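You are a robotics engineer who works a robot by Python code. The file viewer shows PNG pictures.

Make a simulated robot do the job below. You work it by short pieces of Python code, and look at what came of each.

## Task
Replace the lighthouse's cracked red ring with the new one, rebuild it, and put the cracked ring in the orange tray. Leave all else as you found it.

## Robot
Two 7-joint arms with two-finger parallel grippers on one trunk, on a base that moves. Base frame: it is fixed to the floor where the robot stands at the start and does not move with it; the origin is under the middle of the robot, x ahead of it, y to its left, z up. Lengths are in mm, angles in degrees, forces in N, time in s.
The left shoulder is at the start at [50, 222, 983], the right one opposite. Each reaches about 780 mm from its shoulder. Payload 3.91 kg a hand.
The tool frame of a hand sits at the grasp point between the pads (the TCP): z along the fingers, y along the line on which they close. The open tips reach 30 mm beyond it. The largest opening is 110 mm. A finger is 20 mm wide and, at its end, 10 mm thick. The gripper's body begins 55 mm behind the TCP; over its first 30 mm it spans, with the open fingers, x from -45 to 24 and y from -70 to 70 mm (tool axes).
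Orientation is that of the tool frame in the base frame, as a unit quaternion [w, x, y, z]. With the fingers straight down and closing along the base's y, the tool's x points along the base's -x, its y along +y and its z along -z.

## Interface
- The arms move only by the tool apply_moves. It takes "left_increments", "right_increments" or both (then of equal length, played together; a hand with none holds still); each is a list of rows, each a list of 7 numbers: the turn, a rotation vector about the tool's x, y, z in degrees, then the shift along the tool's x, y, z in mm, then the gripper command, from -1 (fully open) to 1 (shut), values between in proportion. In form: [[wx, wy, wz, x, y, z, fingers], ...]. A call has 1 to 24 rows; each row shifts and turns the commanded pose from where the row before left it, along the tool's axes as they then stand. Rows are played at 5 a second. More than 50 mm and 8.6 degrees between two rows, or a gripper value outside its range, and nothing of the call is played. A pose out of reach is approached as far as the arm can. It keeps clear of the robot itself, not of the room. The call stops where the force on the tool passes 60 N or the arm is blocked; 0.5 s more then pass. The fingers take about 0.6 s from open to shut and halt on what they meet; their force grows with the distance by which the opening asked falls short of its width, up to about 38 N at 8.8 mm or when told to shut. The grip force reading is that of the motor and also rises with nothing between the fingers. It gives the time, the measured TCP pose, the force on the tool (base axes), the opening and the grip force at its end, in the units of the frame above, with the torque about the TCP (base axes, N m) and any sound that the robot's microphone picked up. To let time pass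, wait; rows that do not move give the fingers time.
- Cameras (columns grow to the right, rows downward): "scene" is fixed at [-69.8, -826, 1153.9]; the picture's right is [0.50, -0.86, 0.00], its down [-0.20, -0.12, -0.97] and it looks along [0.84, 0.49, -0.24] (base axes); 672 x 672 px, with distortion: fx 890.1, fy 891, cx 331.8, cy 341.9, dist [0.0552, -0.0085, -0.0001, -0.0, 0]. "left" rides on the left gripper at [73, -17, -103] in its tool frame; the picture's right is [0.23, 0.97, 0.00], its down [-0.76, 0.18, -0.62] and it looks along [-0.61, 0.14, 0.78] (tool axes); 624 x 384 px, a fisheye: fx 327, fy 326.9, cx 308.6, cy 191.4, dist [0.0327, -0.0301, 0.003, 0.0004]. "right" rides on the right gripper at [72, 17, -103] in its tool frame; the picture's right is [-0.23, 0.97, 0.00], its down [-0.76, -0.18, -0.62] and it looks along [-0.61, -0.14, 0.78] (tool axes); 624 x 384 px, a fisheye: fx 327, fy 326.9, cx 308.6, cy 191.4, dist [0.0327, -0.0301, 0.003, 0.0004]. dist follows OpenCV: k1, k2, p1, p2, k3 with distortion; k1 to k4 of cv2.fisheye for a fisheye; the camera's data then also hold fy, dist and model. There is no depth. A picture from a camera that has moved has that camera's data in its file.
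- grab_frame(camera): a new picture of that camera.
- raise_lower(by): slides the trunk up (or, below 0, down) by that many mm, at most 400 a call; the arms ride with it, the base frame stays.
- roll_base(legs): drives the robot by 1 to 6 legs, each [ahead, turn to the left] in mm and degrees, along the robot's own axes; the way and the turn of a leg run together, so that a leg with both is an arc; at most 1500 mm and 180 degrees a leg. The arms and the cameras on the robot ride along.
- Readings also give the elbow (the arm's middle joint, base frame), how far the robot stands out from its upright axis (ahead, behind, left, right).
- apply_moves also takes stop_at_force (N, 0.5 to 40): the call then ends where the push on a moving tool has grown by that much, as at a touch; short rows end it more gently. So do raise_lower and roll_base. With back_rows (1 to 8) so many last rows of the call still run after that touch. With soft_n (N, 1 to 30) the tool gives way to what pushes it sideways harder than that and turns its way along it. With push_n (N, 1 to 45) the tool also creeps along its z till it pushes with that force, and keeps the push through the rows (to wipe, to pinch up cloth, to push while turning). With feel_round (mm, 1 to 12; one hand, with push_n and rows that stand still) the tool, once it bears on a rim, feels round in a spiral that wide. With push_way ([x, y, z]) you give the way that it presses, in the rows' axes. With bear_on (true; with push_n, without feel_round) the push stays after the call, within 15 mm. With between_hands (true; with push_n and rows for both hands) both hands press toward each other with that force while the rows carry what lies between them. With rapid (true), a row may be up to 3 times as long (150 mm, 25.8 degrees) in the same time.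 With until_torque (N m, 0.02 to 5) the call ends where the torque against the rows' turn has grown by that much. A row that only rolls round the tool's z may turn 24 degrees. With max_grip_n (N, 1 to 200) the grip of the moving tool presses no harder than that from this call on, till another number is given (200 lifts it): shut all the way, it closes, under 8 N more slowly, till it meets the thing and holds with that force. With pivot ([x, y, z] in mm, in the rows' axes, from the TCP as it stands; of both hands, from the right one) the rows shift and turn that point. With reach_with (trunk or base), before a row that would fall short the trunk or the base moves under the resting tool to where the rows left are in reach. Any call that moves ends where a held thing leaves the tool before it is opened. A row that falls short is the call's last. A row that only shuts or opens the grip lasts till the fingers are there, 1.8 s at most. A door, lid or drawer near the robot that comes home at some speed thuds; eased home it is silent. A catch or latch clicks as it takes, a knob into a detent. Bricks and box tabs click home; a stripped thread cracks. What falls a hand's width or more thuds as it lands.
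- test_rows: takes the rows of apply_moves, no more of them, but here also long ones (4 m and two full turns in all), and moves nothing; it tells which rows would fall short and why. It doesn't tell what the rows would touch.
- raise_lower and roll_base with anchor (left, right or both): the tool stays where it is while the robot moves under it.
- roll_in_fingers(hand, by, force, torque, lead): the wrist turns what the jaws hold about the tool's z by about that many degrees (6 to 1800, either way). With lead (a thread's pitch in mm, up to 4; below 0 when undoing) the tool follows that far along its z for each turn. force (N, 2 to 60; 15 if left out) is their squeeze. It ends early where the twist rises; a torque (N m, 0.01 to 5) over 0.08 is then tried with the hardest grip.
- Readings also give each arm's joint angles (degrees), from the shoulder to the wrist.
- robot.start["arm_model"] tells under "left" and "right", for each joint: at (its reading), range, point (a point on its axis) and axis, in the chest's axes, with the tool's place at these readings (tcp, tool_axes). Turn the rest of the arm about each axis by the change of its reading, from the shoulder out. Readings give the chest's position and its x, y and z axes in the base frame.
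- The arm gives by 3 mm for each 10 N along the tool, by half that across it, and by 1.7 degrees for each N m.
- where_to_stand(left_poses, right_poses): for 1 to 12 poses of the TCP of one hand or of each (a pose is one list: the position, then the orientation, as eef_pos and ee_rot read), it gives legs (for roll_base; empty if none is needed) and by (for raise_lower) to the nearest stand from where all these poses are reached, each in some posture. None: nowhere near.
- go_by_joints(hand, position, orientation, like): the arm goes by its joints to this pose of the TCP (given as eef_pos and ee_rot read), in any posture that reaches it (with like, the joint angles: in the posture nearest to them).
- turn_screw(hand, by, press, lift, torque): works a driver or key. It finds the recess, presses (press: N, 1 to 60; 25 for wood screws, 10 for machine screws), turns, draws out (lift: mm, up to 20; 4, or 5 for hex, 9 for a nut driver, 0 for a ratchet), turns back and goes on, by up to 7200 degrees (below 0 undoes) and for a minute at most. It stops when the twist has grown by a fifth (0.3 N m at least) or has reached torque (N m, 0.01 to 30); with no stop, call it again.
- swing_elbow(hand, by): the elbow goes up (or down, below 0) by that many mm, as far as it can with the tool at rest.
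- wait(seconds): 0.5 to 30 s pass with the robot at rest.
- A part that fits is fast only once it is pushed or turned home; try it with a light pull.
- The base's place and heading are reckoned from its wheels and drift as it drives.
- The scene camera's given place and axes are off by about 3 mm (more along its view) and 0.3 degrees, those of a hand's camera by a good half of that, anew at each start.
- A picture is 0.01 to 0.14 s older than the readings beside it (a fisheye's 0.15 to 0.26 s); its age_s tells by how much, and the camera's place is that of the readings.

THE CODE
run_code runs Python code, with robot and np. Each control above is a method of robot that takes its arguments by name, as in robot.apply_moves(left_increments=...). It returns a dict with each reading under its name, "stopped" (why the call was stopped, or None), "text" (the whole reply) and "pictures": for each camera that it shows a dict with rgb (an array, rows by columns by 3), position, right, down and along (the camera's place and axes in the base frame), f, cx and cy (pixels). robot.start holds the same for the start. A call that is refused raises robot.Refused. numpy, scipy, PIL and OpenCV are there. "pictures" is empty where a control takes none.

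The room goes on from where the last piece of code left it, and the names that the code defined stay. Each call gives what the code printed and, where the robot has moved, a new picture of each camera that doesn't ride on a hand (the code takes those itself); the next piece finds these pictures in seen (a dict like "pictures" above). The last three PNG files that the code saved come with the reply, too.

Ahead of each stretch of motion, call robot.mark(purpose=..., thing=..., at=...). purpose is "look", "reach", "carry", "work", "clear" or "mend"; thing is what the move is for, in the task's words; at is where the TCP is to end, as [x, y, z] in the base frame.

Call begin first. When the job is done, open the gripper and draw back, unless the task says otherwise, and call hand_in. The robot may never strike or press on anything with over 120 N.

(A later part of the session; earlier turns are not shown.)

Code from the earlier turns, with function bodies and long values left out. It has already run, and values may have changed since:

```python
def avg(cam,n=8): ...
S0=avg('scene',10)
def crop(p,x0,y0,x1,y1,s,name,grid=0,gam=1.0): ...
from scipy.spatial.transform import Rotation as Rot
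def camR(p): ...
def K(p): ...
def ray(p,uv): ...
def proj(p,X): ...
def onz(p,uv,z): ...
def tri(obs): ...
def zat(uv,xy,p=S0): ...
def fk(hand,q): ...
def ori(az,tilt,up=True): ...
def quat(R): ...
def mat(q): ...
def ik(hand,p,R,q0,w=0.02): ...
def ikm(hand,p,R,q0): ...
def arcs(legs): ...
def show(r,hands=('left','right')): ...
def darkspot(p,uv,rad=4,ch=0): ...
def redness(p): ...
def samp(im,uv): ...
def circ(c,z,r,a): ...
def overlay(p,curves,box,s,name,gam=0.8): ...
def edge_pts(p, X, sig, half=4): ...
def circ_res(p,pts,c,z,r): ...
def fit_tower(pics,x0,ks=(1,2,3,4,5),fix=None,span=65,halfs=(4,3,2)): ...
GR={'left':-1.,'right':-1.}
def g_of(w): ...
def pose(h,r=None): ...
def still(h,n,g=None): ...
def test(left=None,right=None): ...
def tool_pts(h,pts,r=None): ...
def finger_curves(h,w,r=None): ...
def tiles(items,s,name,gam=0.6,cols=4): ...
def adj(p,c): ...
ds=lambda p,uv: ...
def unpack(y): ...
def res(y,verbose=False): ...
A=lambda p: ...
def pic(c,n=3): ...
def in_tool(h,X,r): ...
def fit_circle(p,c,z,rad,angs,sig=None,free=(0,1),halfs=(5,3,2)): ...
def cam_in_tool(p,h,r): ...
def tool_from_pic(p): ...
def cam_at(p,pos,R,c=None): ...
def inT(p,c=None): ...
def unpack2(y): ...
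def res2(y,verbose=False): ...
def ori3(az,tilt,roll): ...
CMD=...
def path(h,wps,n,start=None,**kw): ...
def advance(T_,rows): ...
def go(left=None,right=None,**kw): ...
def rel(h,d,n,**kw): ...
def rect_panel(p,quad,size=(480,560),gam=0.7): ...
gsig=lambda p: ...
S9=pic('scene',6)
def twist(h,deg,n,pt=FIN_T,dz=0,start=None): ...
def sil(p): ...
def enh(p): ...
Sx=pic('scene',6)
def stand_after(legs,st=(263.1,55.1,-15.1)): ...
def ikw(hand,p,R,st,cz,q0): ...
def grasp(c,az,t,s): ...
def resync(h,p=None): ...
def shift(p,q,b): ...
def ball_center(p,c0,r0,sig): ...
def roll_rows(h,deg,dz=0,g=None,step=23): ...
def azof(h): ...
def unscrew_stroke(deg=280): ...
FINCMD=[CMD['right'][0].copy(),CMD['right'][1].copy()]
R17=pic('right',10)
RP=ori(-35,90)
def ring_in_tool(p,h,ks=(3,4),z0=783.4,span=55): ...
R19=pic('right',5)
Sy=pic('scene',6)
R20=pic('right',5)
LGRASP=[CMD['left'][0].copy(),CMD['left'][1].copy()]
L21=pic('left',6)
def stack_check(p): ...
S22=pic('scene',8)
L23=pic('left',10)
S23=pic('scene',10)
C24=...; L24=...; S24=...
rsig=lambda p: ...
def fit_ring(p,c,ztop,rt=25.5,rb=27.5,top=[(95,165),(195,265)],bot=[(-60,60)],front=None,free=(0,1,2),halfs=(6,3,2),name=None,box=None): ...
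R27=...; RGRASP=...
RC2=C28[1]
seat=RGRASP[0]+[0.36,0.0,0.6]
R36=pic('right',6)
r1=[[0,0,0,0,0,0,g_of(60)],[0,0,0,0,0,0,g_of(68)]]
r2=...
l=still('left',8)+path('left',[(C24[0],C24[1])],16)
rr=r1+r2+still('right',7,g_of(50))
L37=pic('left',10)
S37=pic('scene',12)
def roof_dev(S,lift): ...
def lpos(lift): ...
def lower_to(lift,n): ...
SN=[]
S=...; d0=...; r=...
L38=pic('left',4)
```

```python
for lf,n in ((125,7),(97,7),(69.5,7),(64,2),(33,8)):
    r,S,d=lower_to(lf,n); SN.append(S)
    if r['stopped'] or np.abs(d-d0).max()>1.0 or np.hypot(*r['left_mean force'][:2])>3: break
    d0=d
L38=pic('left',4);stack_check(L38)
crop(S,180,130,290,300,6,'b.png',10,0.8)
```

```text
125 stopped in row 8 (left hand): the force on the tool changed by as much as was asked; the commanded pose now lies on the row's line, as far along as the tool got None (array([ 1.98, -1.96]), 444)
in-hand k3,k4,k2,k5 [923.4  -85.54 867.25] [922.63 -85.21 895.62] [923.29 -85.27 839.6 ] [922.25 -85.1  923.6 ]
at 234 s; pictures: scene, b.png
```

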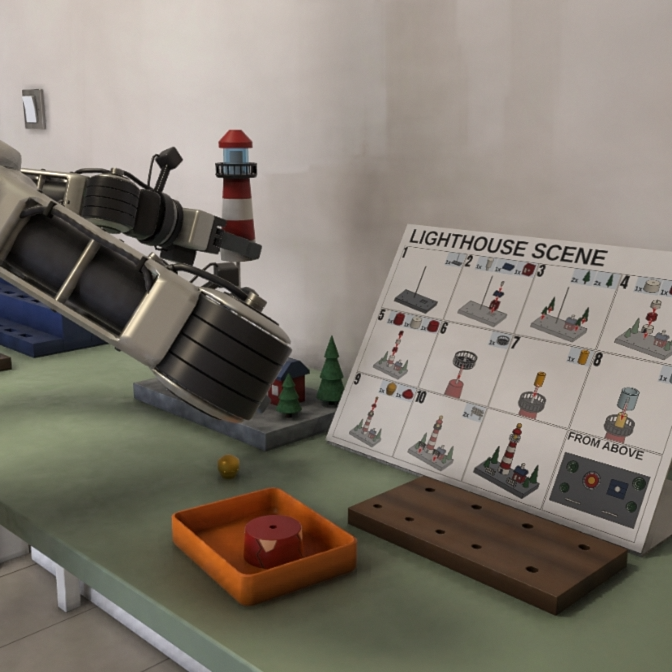

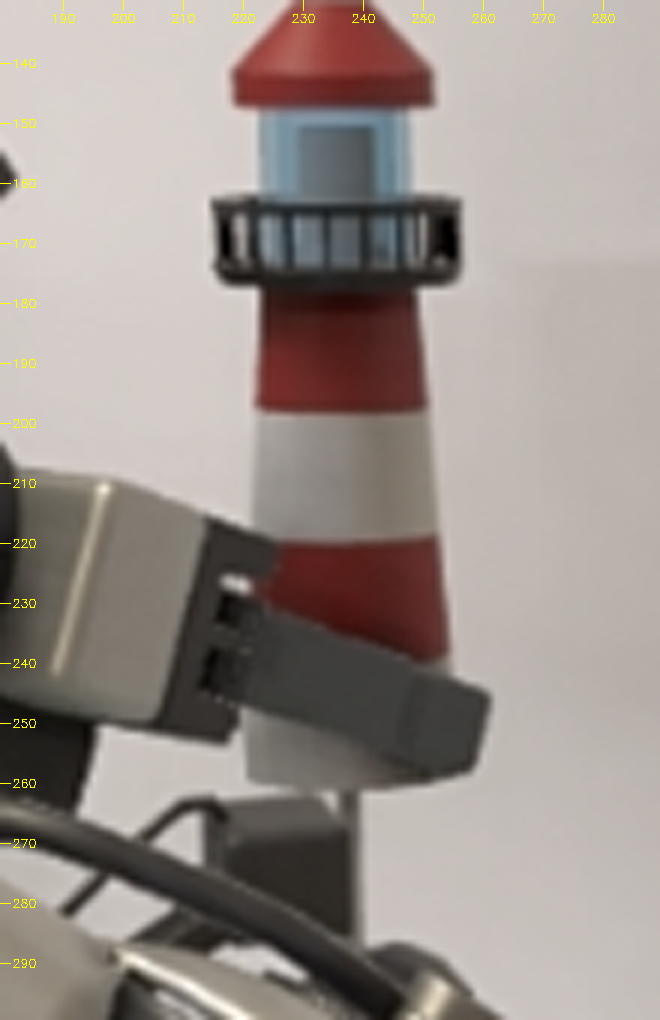

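```python
show(r); print(tool_from_pic(L38)[0],lpos(127.7))
tiles([(L21,240,180,100,70),(L23,240,180,100,70),(L37,240,180,100,70),(L38,240,180,100,70)],6,'a.png',0.7,2)
crop(L38,150,0,480,260,3,'b.png',20,0.7)
```

```text
t 234.0 stopped stopped in row 8 (left hand): the force on the tool changed by as much as was asked; the commanded pose now lies on the row's line, as far along as the tool got
  left [908.3 -82.8 990.9] az -15.10 tilt 20.22 roll -0.03 F [0.1, 0.2, -1.1] M [0.0, 0.05, -0.01] w 49.5 gf 38.2 q [ 82.  -7. -92.  70.  14. -59. -98.] el [ 638.  234. 1079.]
  right [ 734.9 -216.4  851.4] az -15.98 tilt 45.64 roll -0.11 F [-0.1, 0.4, 0.3] M [0.02, 0.02, -0.01] w 50.2 gf 0.0 q [  17.   62.  -42.  133.   12.  -83. -102.] el [ 451. -422.  981.]
  chest [310.2, 47.0, 1123.5] [312.4, 46.5, 3.8]
  > left joints allow a turn about the tool's z of: [110.0, -140.0]
  > stopped in row 8 (left hand): the force on the tool changed by as much as was asked; the commanded pose now lies on the row's line, as far along as the tool got
[908.23 -83.19 989.17] [907.74 -81.99 987.89]
at 234 s; pictures: _t.png, a.png, b.png
```

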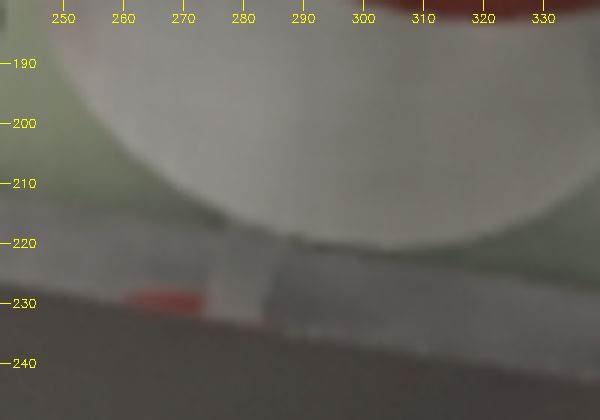

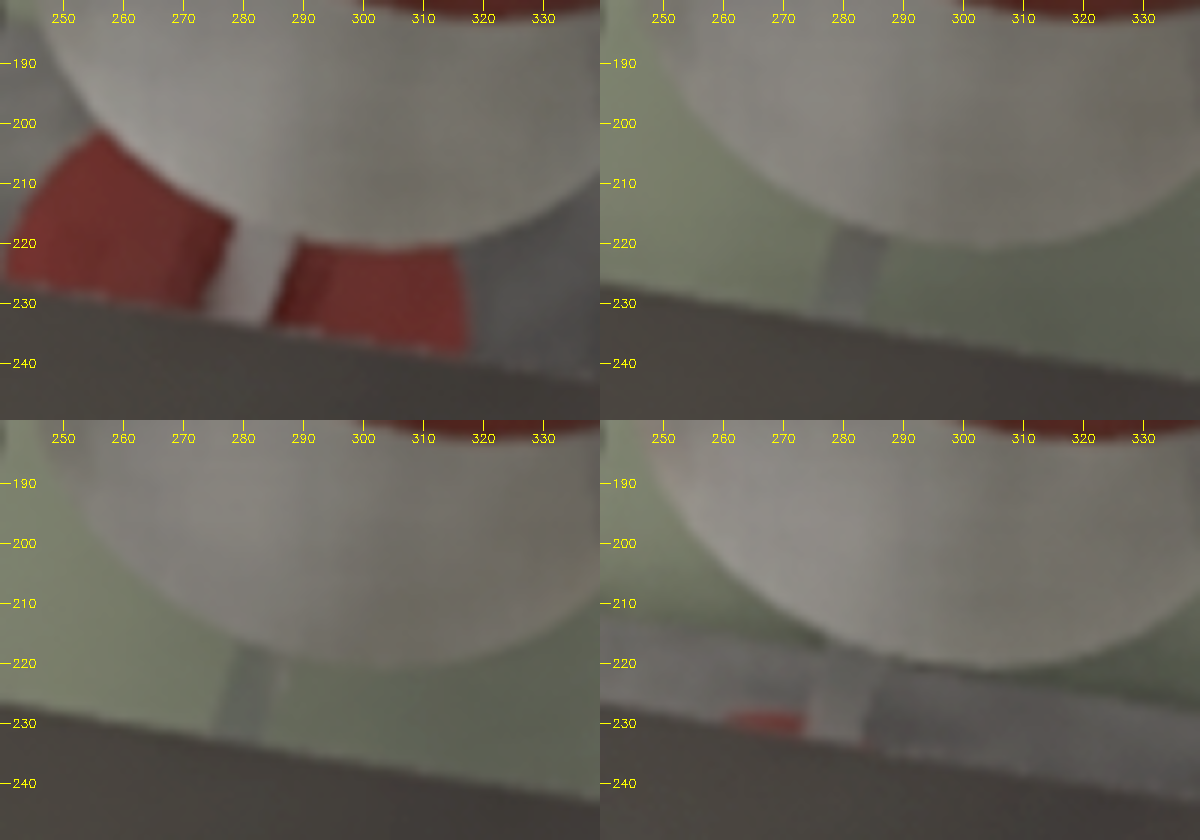

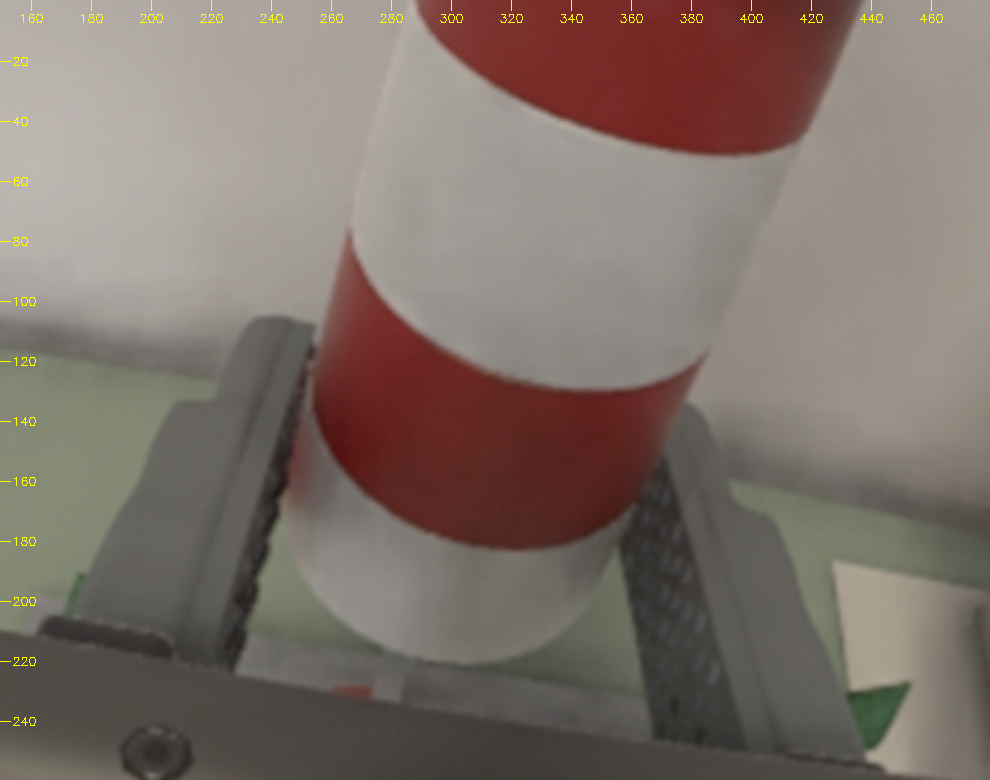

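```python
CMD['left'][0]=lpos(127.7); OFF=np.array([-0.1,0.45,0])
_lpos=lpos
def lpos(lift): return _lpos(lift)+OFF
def lower_to(lift,n,f=6):
    r=go(path('left',[(lpos(lift),None)],n)+still('left',3),stop_at_force=f,quiet=True)
    S=pic('scene',6); d=roof_dev(S,lift); print(lift,r['stopped'],r.get('left_mean force'),r['left_eef_pos'],d); return r,S,d[0]
r,S,d=lower_to(124.5,3)
L39=pic('left',4);stack_check(L39)
crop(S,180,120,290,280,6,'b.png',10,0.8)
```

```text
124.5 None [0.24, -0.05, -1.37] [908.4, -83.0, 986.6] (array([ 1.95, -0.03]), 441)
in-hand k3,k4,k2,k5 [923.45 -85.56 867.16] [922.68 -85.24 895.56] [923.3  -85.26 839.6 ] [922.25 -85.09 923.6 ]
at 235 s; pictures: scene, b.png
```

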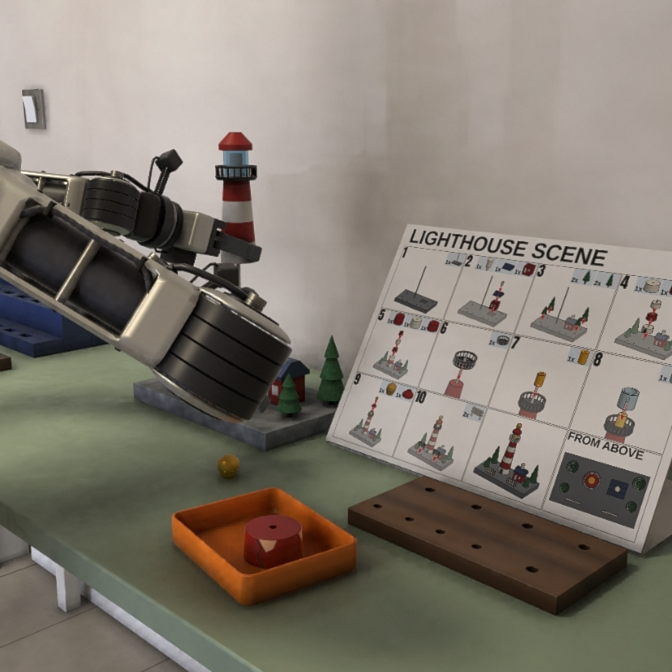

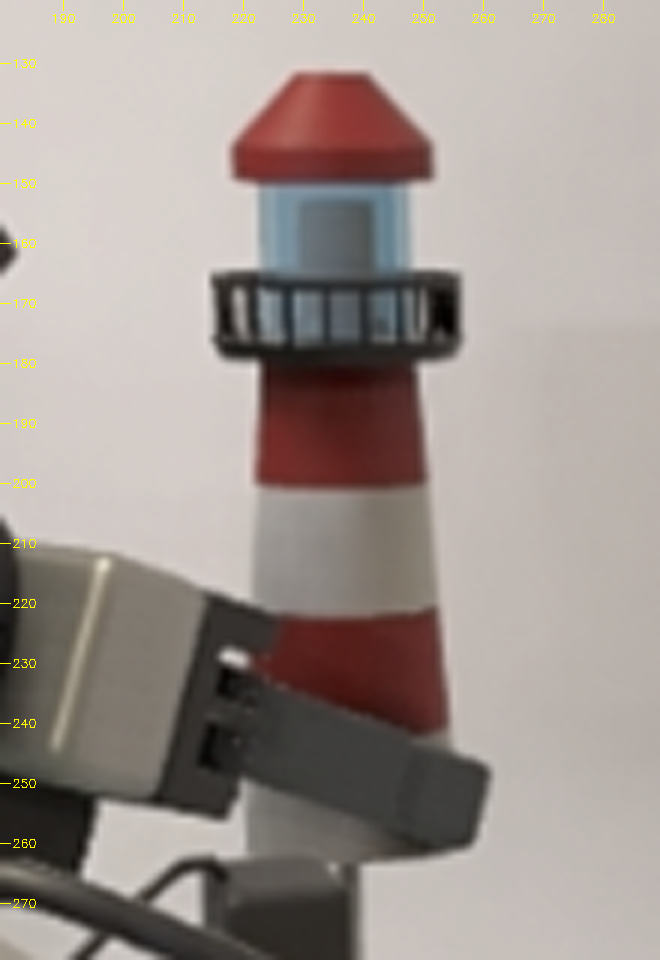

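```python
d0=d
for lf,n in ((97,7),(69.5,7),(64,2),(33,8)):
    r,S,d=lower_to(lf,n); SN.append(S)
    if r['stopped'] or np.abs(d-d0).max()>1.0 or np.hypot(*r['left_mean force'][:2])>3: break
    d0=d
L38=pic('left',4);stack_check(L38)
crop(S,180,140,290,290,7,'b.png',10,0.8)
```

```text
97 None [0.26, 0.07, -1.5] [908.7, -81.6, 958.5] (array([1.57, 0.07]), 444)
69.5 None [-0.14, -0.17, -1.64] [907.6, -81.9, 930.3] (array([1.46, 0.43]), 448)
64 None [-0.65, -0.09, -1.36] [909.8, -81.4, 926.6] (array([1.62, 0.46]), 447)
33 None [-0.17, 0.3, -1.97] [908.1, -83.1, 896.3] (array([1.45, 0.53]), 452)
in-hand k3,k4,k2,k5 [922.97 -85.26 867.99] [922.62 -85.2  895.61] [923.22 -85.18 839.6 ] [922.22 -85.05 923.6 ]
at 243 s; pictures: scene, b.png
```

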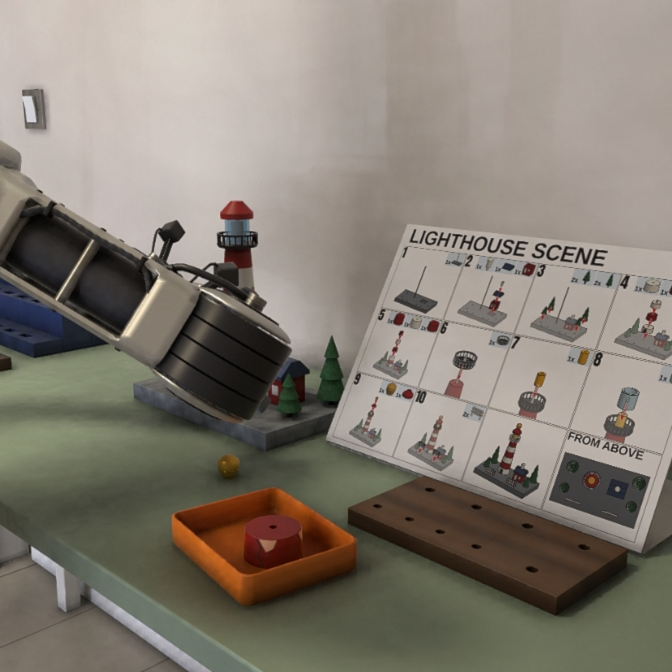

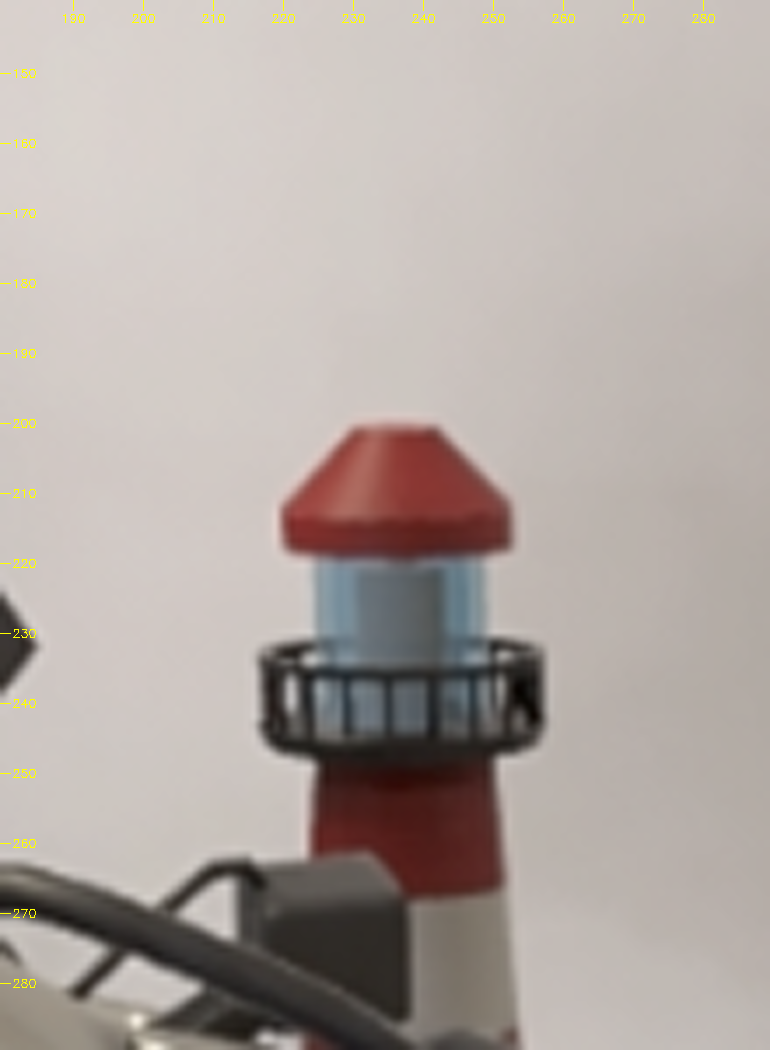

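```python
d0=d
r,S,d=lower_to(28,2)
if not r['stopped'] and np.abs(d-d0).max()<1.0:
    r=go(path('left',[(lpos(5),None)],6,ease=False)+rel('left',(0,0,-9),6,ease=False),stop_at_force=4.5)
    S=pic('scene',10);L40=pic('left',6);stack_check(L40)
    print(roof_dev(S,0),roof_dev(Sy,0), 'vs start',shift(S0,S,(215,228,258,275)))
    crop(S,190,190,290,290,8,'b.png',10,0.8);crop(L40,150,0,480,260,3,'a.png',20,0.7)
```

```text
28 None [-0.09, -0.1, -1.59] [908.1, -82.1, 889.9] (array([1.54, 0.42]), 456)
t 247.6 stopped stopped in row 12 (left hand): the force on the tool changed by as much as was asked; the commanded pose now lies on the row's line, as far along as the tool got
  left [907.8 -82.6 862.4] az -15.34 tilt 20.22 roll -0.07 F [0.0, 1.3, -0.1] M [0.03, -0.05, 0.0] w 49.5 gf 37.6 q [ 68. -11. -99.  57.  -3. -50. -86.] el [ 616.  215. 1012.]
  right [ 734.8 -216.4  851.4] az -15.98 tilt 45.64 roll -0.11 F [-0.7, 0.0, 0.1] M [-0.01, 0.0, 0.02] w 50.2 gf 0.0 q [  17.   62.  -42.  133.   12.  -83. -102.] el [ 451. -422.  981.]
  chest [310.0, 47.1, 1123.5] [312.4, 46.5, 3.8]
  > left joints allow a turn about the tool's z of: [120.0, -150.0]
  > stopped in row 12 (left hand): the force on the tool changed by as much as was asked; the commanded pose now lies on the row's line, as far along as the tool got
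   left cmd [907.8 -82.6 862.4] meas-cmd [0. 0. 0.] [ 0.11  0.05 -0.07]
   right cmd [ 735. -218.  852.] meas-cmd [-0.2  1.6 -0.6] [ 0.   -0.38 -0.09]
in-hand k3,k4,k2,k5 [923.24 -85.47 867.73] [922.47 -85.11 896.07] [923.3 -85.2 839.6] [922.63 -85.23 923.6 ]
(array([1.78, 1.03]), 459) (array([ -0.1, -17.7]), 8) vs start (array([ 1.2 , -0.45], dtype=float32), 0.897)
at 248 s; pictures: scene, b.png, a.png
```

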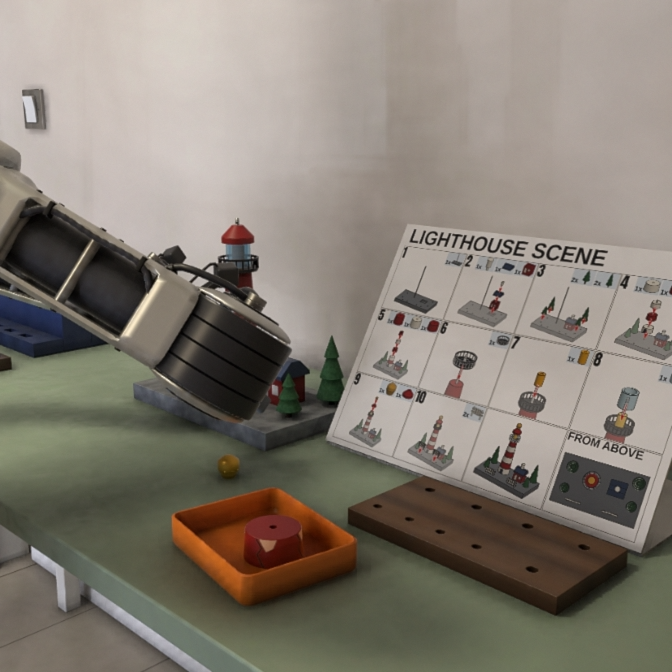

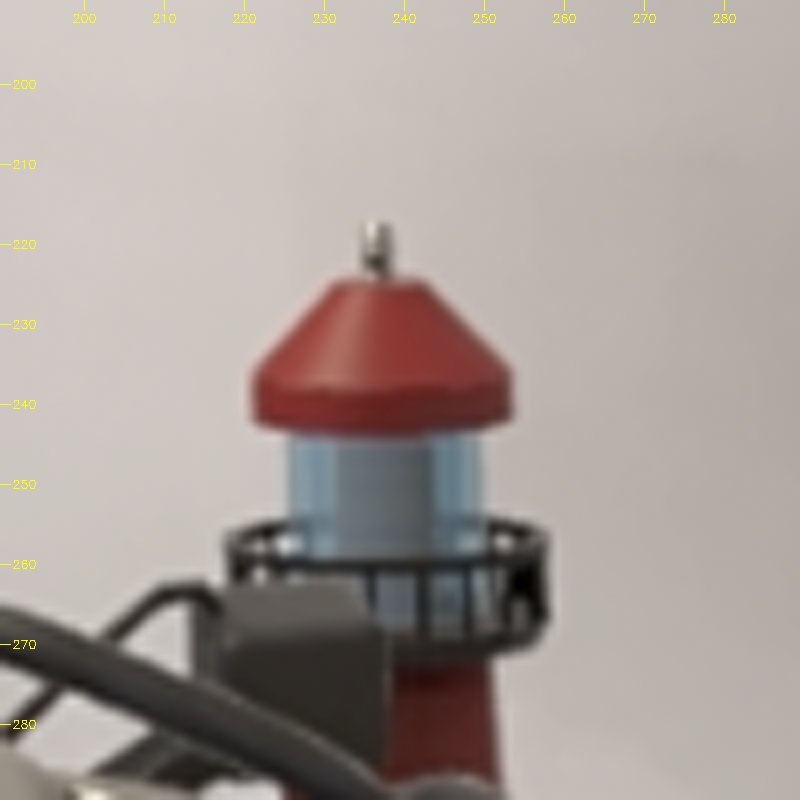

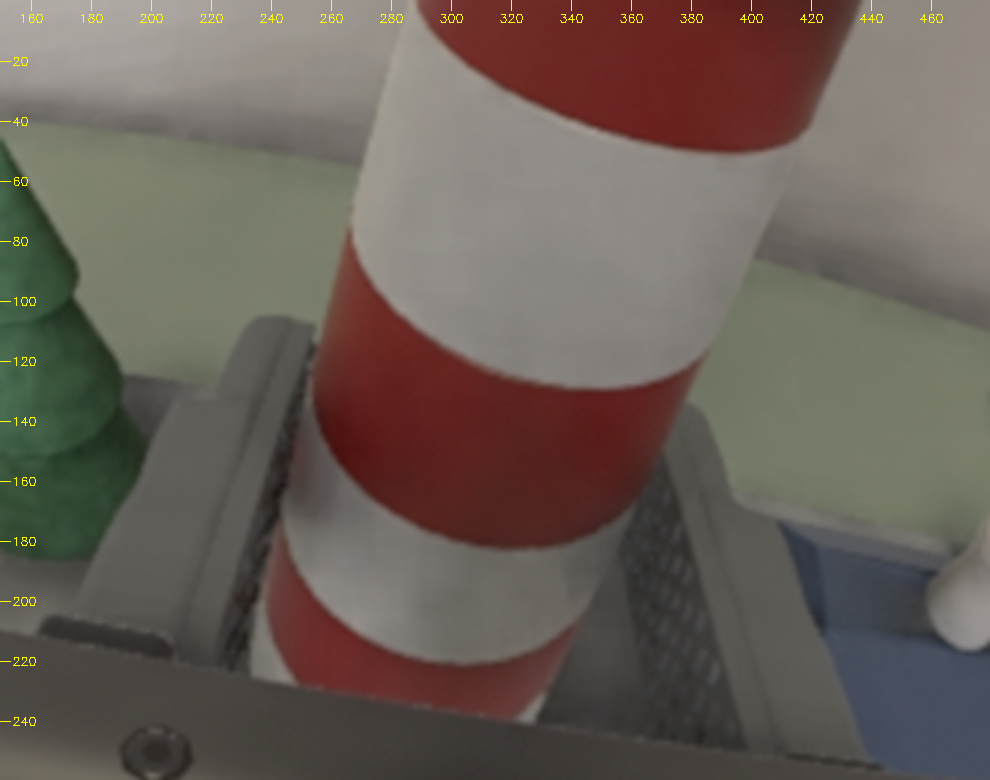

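```python
CMD['left'][0]=lpos(0)
l=[[0,0,0,0,0,0,g_of(58)],[0,0,0,0,0,0,g_of(68)]]; GR['left']=g_of(68)
l+=path('left',[(lpos(0)-60*CMD['left'][1][:,2],None),((790,-25,915),None)],12,grip=-1.,gspan=(0.55,1))
c20,rad=ball_center(R20,(311,93),20,gsig(R20)); print(onz(cam_at(R20,np.array([694,-240.8,866.5]),RP),c20,773.5))
pf=np.array([690,-240.5,825.])
rr=path('right',[(pf+[12,6,22],ori(-27,72)),(pf,RP)],14,grip=g_of(44))
test(l,rr)
robot.mark(purpose='reach',thing="gold finial",at=[690,-240.5,792])
r=go(l,rr)
R41=pic('right',8);p=cam_at(R41,*CMD['right']);uv=proj(p,[690,-240.5,773.5]);c41,rad=ball_center(R41,uv,24,gsig(R41));print(uv,c41,rad,onz(p,c41,773.5),onz(p,c41,775))
crop(R41,200,50,420,250,4,'a.png',20,0.7)
```

```text
[ 688.81 -240.05  773.5 ]
every row is in reach
t 251.1 stopped None
  left [790.8 -26.7 916.9] az -15.20 tilt 20.05 roll 0.04 F [0.0, -0.6, 0.4] M [0.0, -0.03, 0.02] w 109.8 gf 0.0 q [ 70.   7. -99. 103.  -2. -78. -88.] el [ 624.  308. 1020.]
  right [ 690.3 -239.5  824.4] az 45.98 tilt 89.74 roll -0.25 F [0.1, -0.2, 0.2] M [-0.02, -0.04, 0.02] w 43.8 gf 0.0 q [  22.   61.  -31.  117.   64.  -97. -103.] el [ 470. -420.  986.]
  chest [310.0, 47.1, 1123.5] [312.4, 46.5, 3.8]
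  > left joints allow a turn about the tool's z of: [140.0, -160.0]
  > right joints allow a turn about the tool's z of: [280.0, -70.0]
   left cmd [790. -25. 915.] meas-cmd [ 0.8 -1.7  1.9] [-0.04 -0.09  0.11]
   right cmd [ 690.  -240.5  825. ] meas-cmd [ 0.3  1.  -0.6] [ 0.18 -0.18  0.09]
[304.73 116.5 ] [309.98 117.22] 23.654725012747203 [ 687.69 -242.02  773.5 ] [ 688.18 -242.55  775.  ]
at 251 s; pictures: scene, a.png
```

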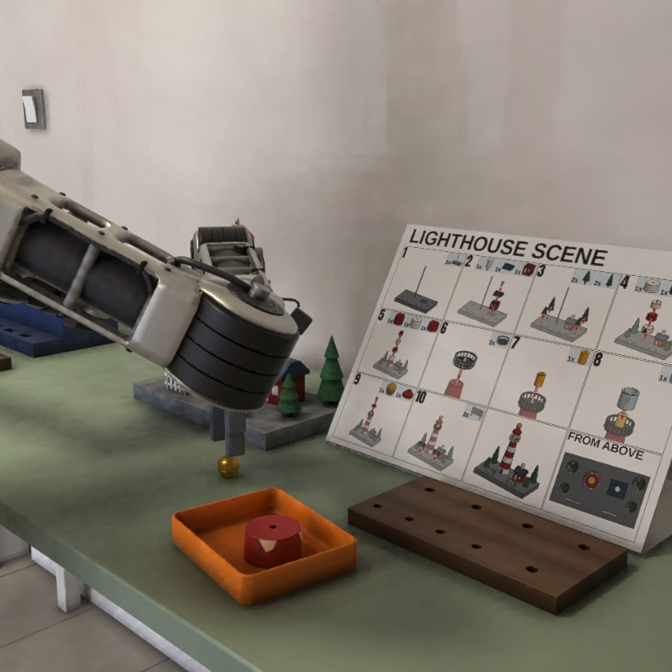

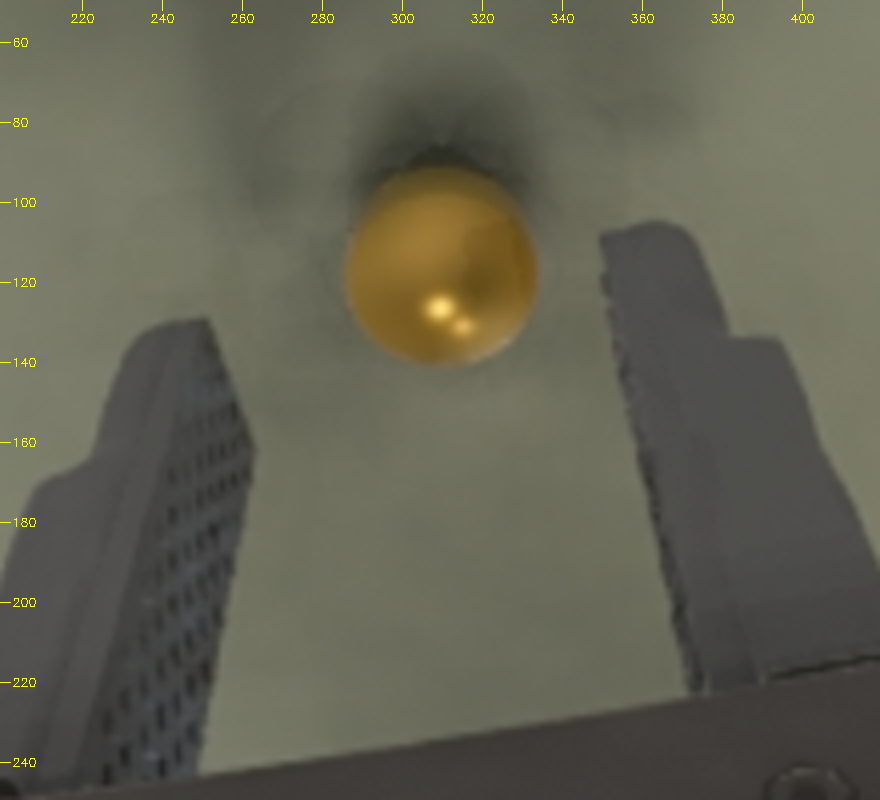

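```python
r=go(right=path('right',[(np.array([687.7,-242.0,793.]),RP)],6,grip=g_of(34)),quiet=True); print(r['stopped'],r['right_force'],r['right_eef_pos'])
R42=pic('right',8);c42,rad=ball_center(R42,(304,145),28.5,gsig(R42));print(c42,rad)
c16,rad16=ball_center(R19,(303,147),28.5,gsig(R19));print('ref',c16,rad16,onz(inT(R19),c16,18.0))
t42=onz(inT(R42),c42,19.3);print(t42)
S42=pic('scene',8)
overlay(A(S42),[],(195,420,275,500),9,'a.png',0.7);tiles([(R19,250,90,120,110),(R42,250,90,120,110)],5,'b.png',0.7,2)
```

```text
None [-0.4, 0.4, 0.1] [688.7, -241.8, 792.4]
[303.85 146.92] 29.24934643884804
ref [303.49 147.34] 29.460956682410114 [ 1.27  0.07 18.  ]
[ 0.68  0.08 19.3 ]
at 253 s; pictures: scene, a.png, _t.png, b.png
```

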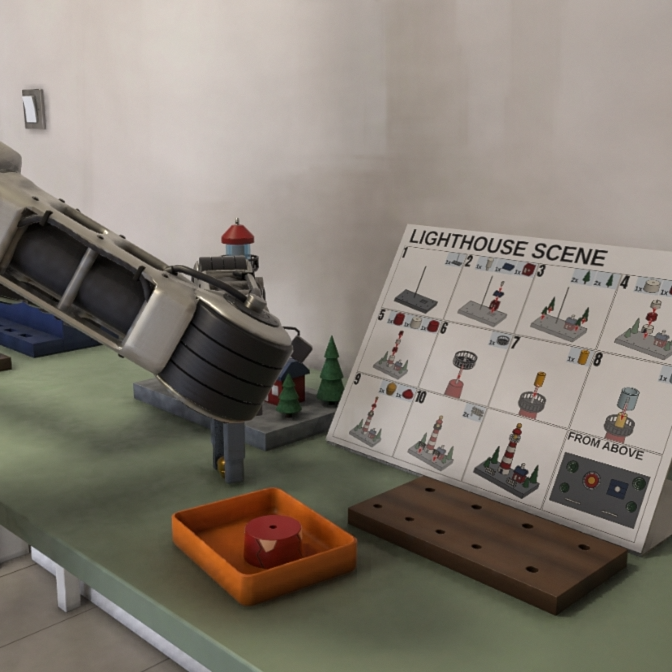

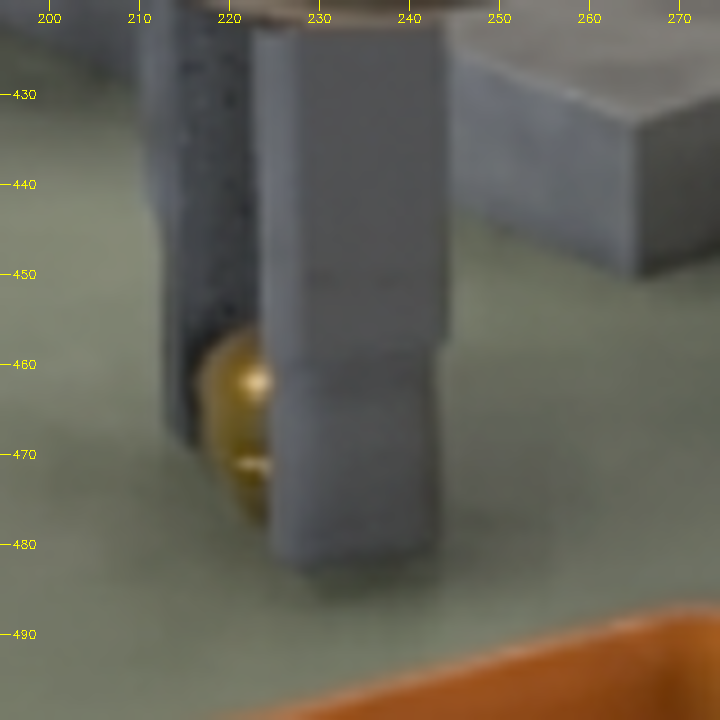

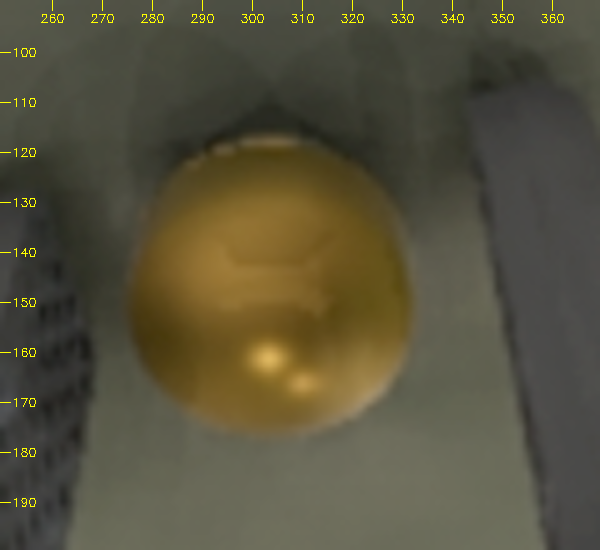

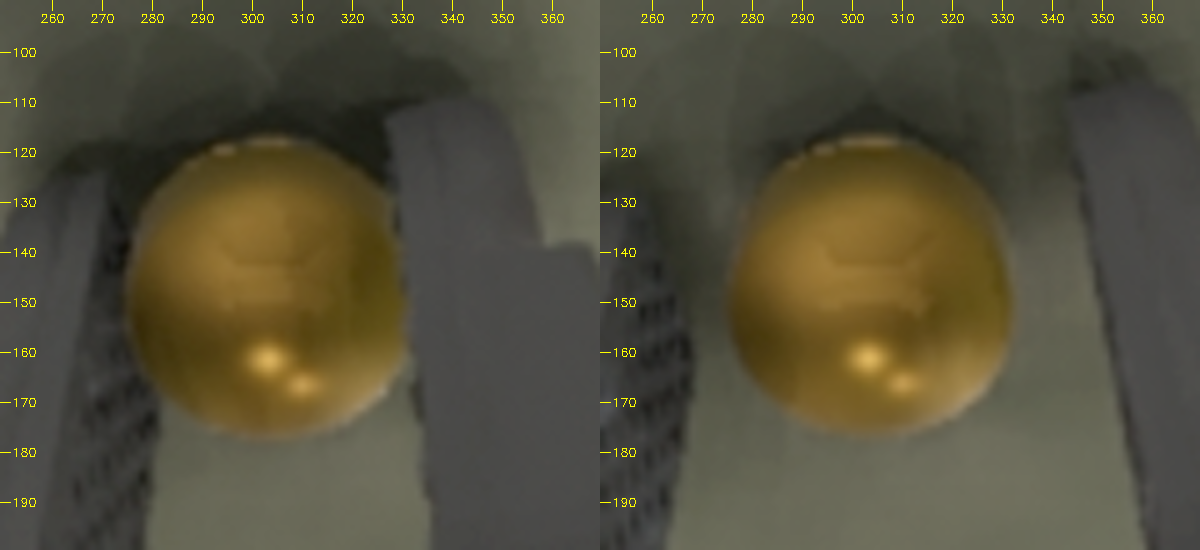

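```python
r=go(right=[[0,0,0,0,0,0,1.]]+still('right',1,1.),max_grip_n=25,quiet=True); print(r['right_grip_width'],r['right_gripper_force'],r['right_force'])
top=FINCMD[0]+[0,0,18]
rr=path('right',[((692,-241,835),RP),((790,-200,1010),ori(-22,90)),((880,-120,1085),ori(-8,90)),(top,FINCMD[1])],20)
test(right=rr)
```

```text
24.2 23.0 [0.5, 0.6, -0.3]
every row is in reach
at 254 s; pictures: scene
```

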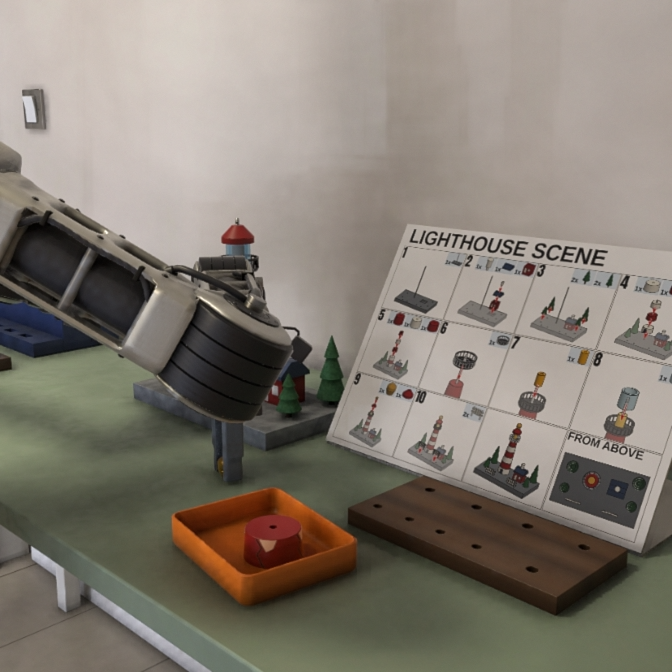

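```python
robot.mark(purpose='carry',thing="gold finial",at=[924.3,-86.6,1052])
r=go(right=rr)
R43=pic('right',10);S43=pic('scene',16)
print('finial in hand',shift(R17,R43,(282,140,325,180)),'roof',shift(R17,R43,(262,58,325,116)))
tiles([(R17,250,50,120,140),(R43,250,50,120,140)],5,'b.png',0.7,2)
crop(S43,210,180,265,250,14,'a.png',10,0.8)
```

```text
t 258.5 stopped None
  left [790.7 -26.9 917. ] az -15.20 tilt 20.05 roll 0.04 F [0.5, -0.7, 0.0] M [0.02, -0.03, -0.01] w 109.8 gf 0.0 q [ 70.   7. -99. 103.  -2. -78. -88.] el [ 624.  308. 1020.]
  right [ 924.2  -87.  1072.7] az -0.40 tilt 89.31 roll -0.00 F [-0.5, 0.4, -0.4] M [0.03, -0.02, 0.01] w 24.2 gf 23.1 q [ 102.   12.  -84.   35.   90. -104. -152.] el [ 668. -193. 1189.]
  chest [311.8, 46.8, 1123.6] [312.4, 46.5, 3.8]
  > right joints allow a turn about the tool's z of: [320.0, -20.0]
   left cmd [790. -25. 915.] meas-cmd [ 0.7 -1.9  2. ] [-0.04 -0.09  0.11]
   right cmd [ 924.3  -86.6 1072. ] meas-cmd [-0.1 -0.4  0.7] [-0.   -0.69 -0.4 ]
finial in hand (array([-0.02, -0.52], dtype=float32), 0.976) roof (array([1.43, 1.41], dtype=float32), 0.824)
at 258 s; pictures: scene, _t.png, b.png, a.png
```

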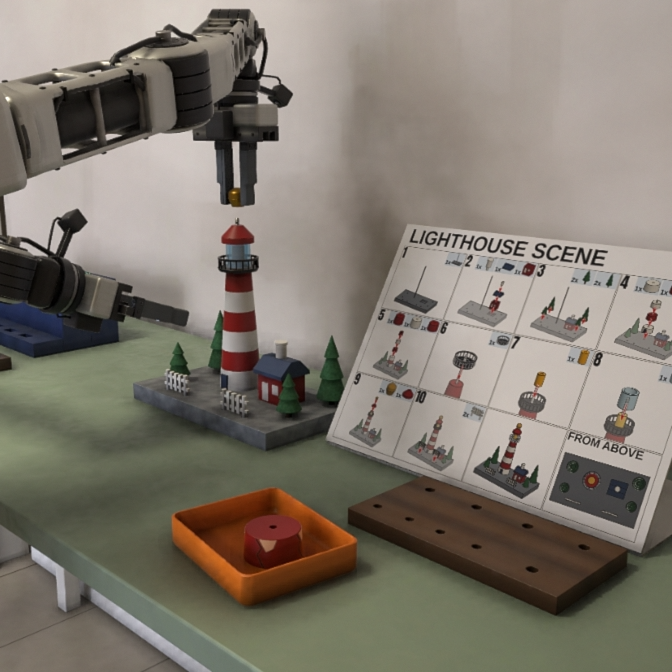

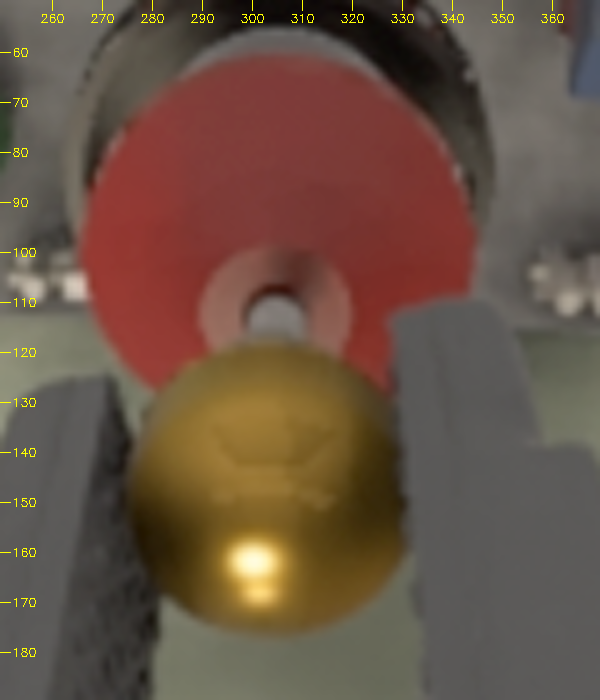

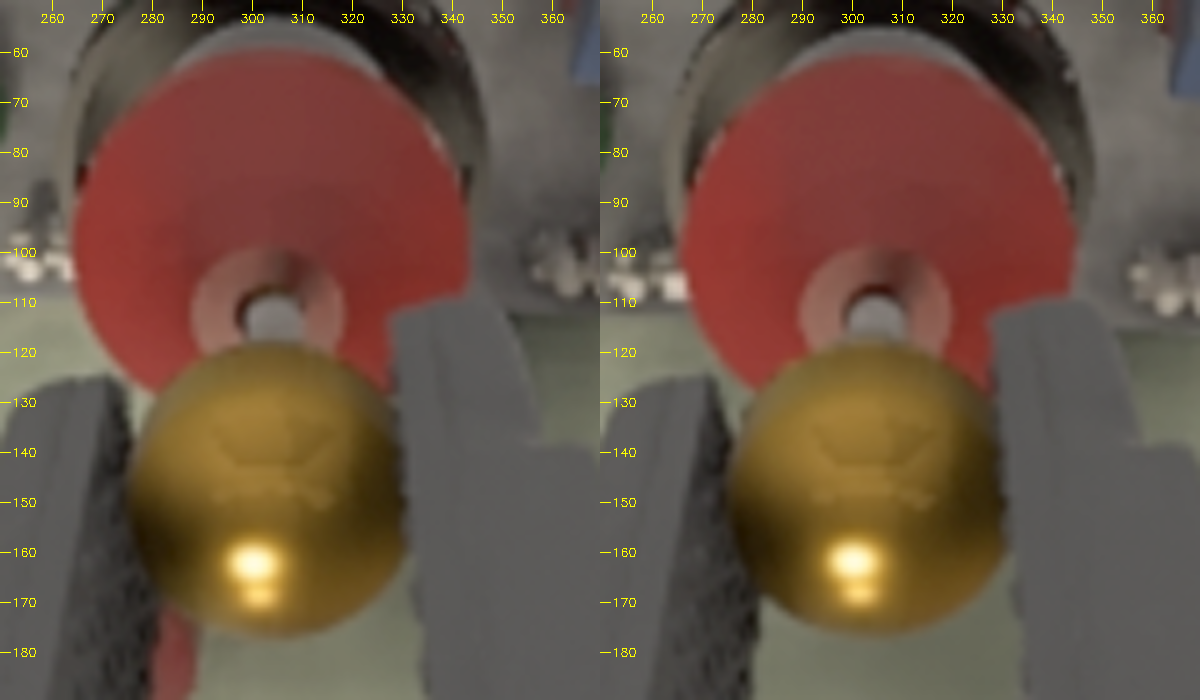

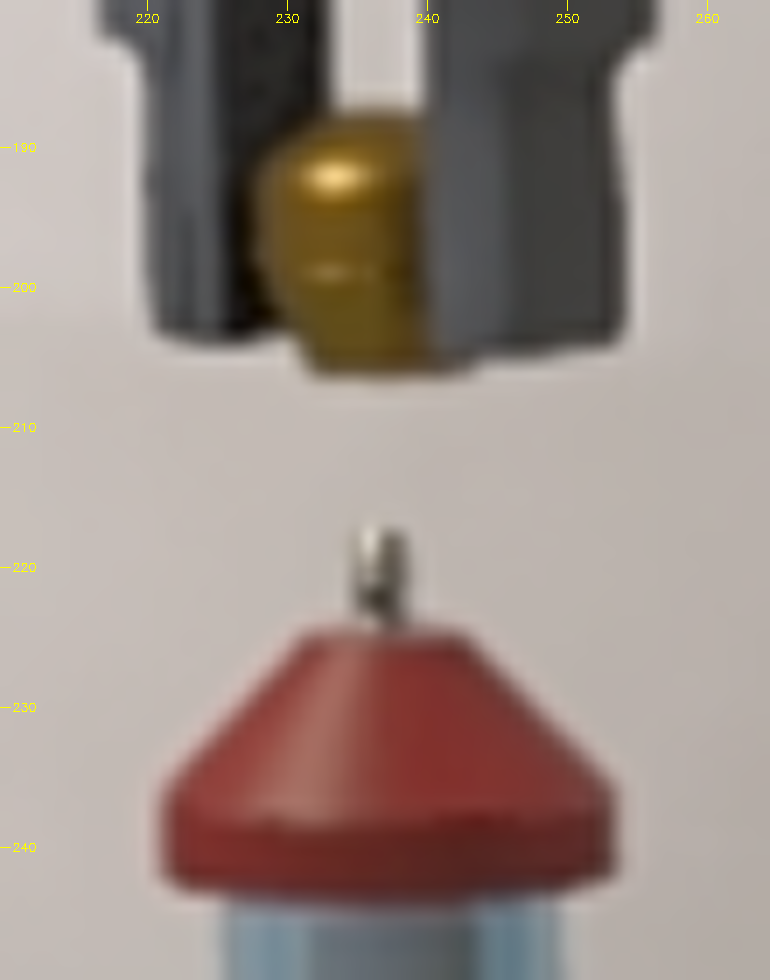

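```python
dR=Rot.from_rotvec(np.radians([0,-0.5,0])).as_matrix()
CMD['right'][1]=dR@CMD['right'][1]
tgt=np.array([924.3,-86.4,1061.])
rr=path('right',[(tgt,FINCMD[1])],3,ease=False); rr+=path('right',[(tgt-[0,0,12],None)],9,ease=False,start=(tgt,FINCMD[1]))
r=go(right=rr,stop_at_force=3)
S44=pic('scene',12);crop(S44,210,180,265,250,12,'a.png',10,0.8)
```

```text
t 261.5 stopped stopped in row 12 (right hand): the force on the tool changed by as much as was asked; the commanded pose now lies on the row's line, as far along as the tool got
  left [790.6 -26.8 917.1] az -15.20 tilt 20.05 roll 0.04 F [0.2, 0.8, 0.2] M [0.01, 0.0, 0.0] w 109.8 gf 0.1 q [ 70.   7. -99. 103.  -2. -78. -88.] el [ 624.  308. 1020.]
  right [ 922.9  -85.9 1051.9] az 179.66 tilt 89.77 roll 0.00 F [-1.1, -0.4, -0.3] M [0.01, 0.02, 0.01] w 24.2 gf 22.5 q [ 100.   14.  -84.   38.   90. -103. -151.] el [ 666. -203. 1180.]
  chest [311.6, 46.9, 1123.6] [312.4, 46.5, 3.8]
  > right joints allow a turn about the tool's z of: [320.0, -20.0]
  > stopped in row 12 (right hand): the force on the tool changed by as much as was asked; the commanded pose now lies on the row's line, as far along as the tool got
   left cmd [790. -25. 915.] meas-cmd [ 0.6 -1.8  2.1] [-0.04 -0.09  0.11]
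   right cmd [ 922.9  -85.9 1051.9] meas-cmd [0. 0. 0.] [ 0.    0.23 -0.28]
at 261 s; pictures: scene, a.png
```

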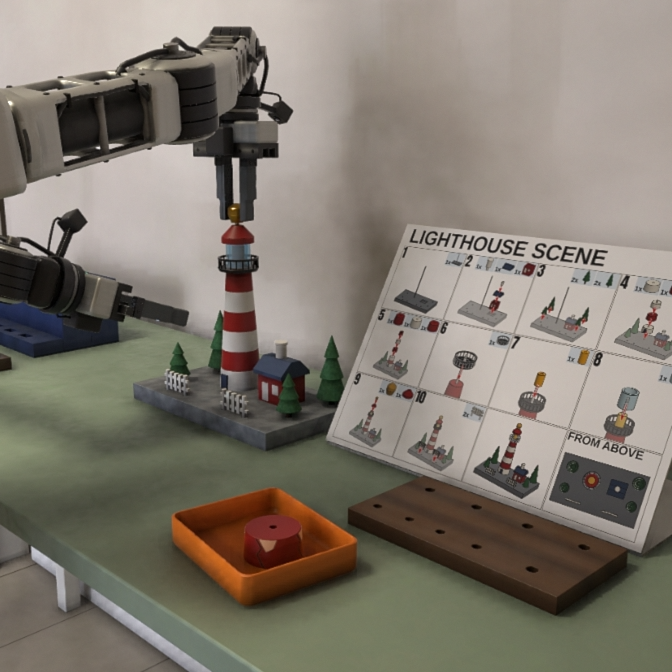

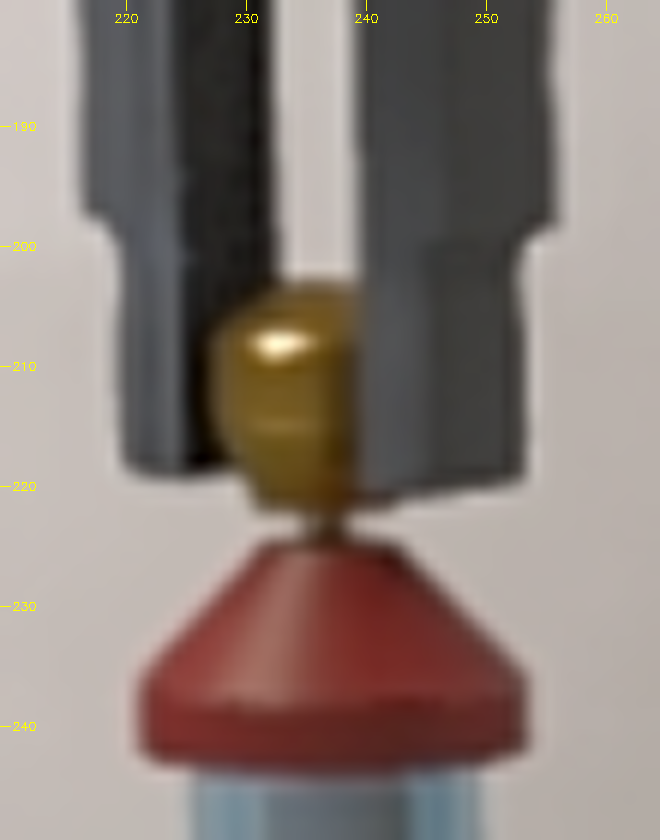

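```python
CMD['right'][0]=np.array([924.3,-86.4,1052.0])
robot.mark(purpose='work',thing="gold finial",at=[924.3,-86.4,1048])
r=go(right=[[0,0,0,0,0,1.6,1.]]+roll_rows('right',280,step=20)+still('right',3),until_torque=0.13); print(r.get('right_mean force'))
if not r['stopped']:
    r=go(right=[[0,0,0,0,0,-2.6,1.]]+still('right',3),quiet=True); print('pull',r.get('right_mean force'),r['right_eef_pos'])
S45=pic('scene',12);crop(S45,210,180,265,250,12,'a.png',10,0.8)
```

```text
t 265.1 stopped None
  left [790.5 -27.2 917.3] az -15.20 tilt 20.05 roll 0.04 F [-0.4, 1.0, -0.7] M [-0.01, -0.01, 0.0] w 109.8 gf 0.1 q [ 70.   7. -99. 103.  -2. -78. -88.] el [ 624.  308. 1020.]
  right [ 923.3  -86.5 1051.3] az 174.64 tilt 89.84 roll -0.16 F [0.2, -3.3, 2.2] M [-0.06, -0.01, 0.01] w 24.2 gf 22.7 q [ 100.   14.  -84.   37.   89. -103.  129.] el [ 669. -202. 1174.]
  chest [310.0, 46.9, 1123.2] [312.4, 46.5, 3.8]
  > right joints allow a turn about the tool's z of: [40.0, -300.0]
   left cmd [790. -25. 915.] meas-cmd [ 0.5 -2.2  2.3] [-0.04 -0.09  0.11]
   right cmd [ 924.3  -86.4 1050.4] meas-cmd [-1.  -0.1  0.9] [ 0.01  0.16 -0.31]
[0.7, -2.58, 2.78]
pull [-1.63, -2.94, -2.22] [923.3, -86.4, 1051.3]
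at 266 s; pictures: scene, a.png
```

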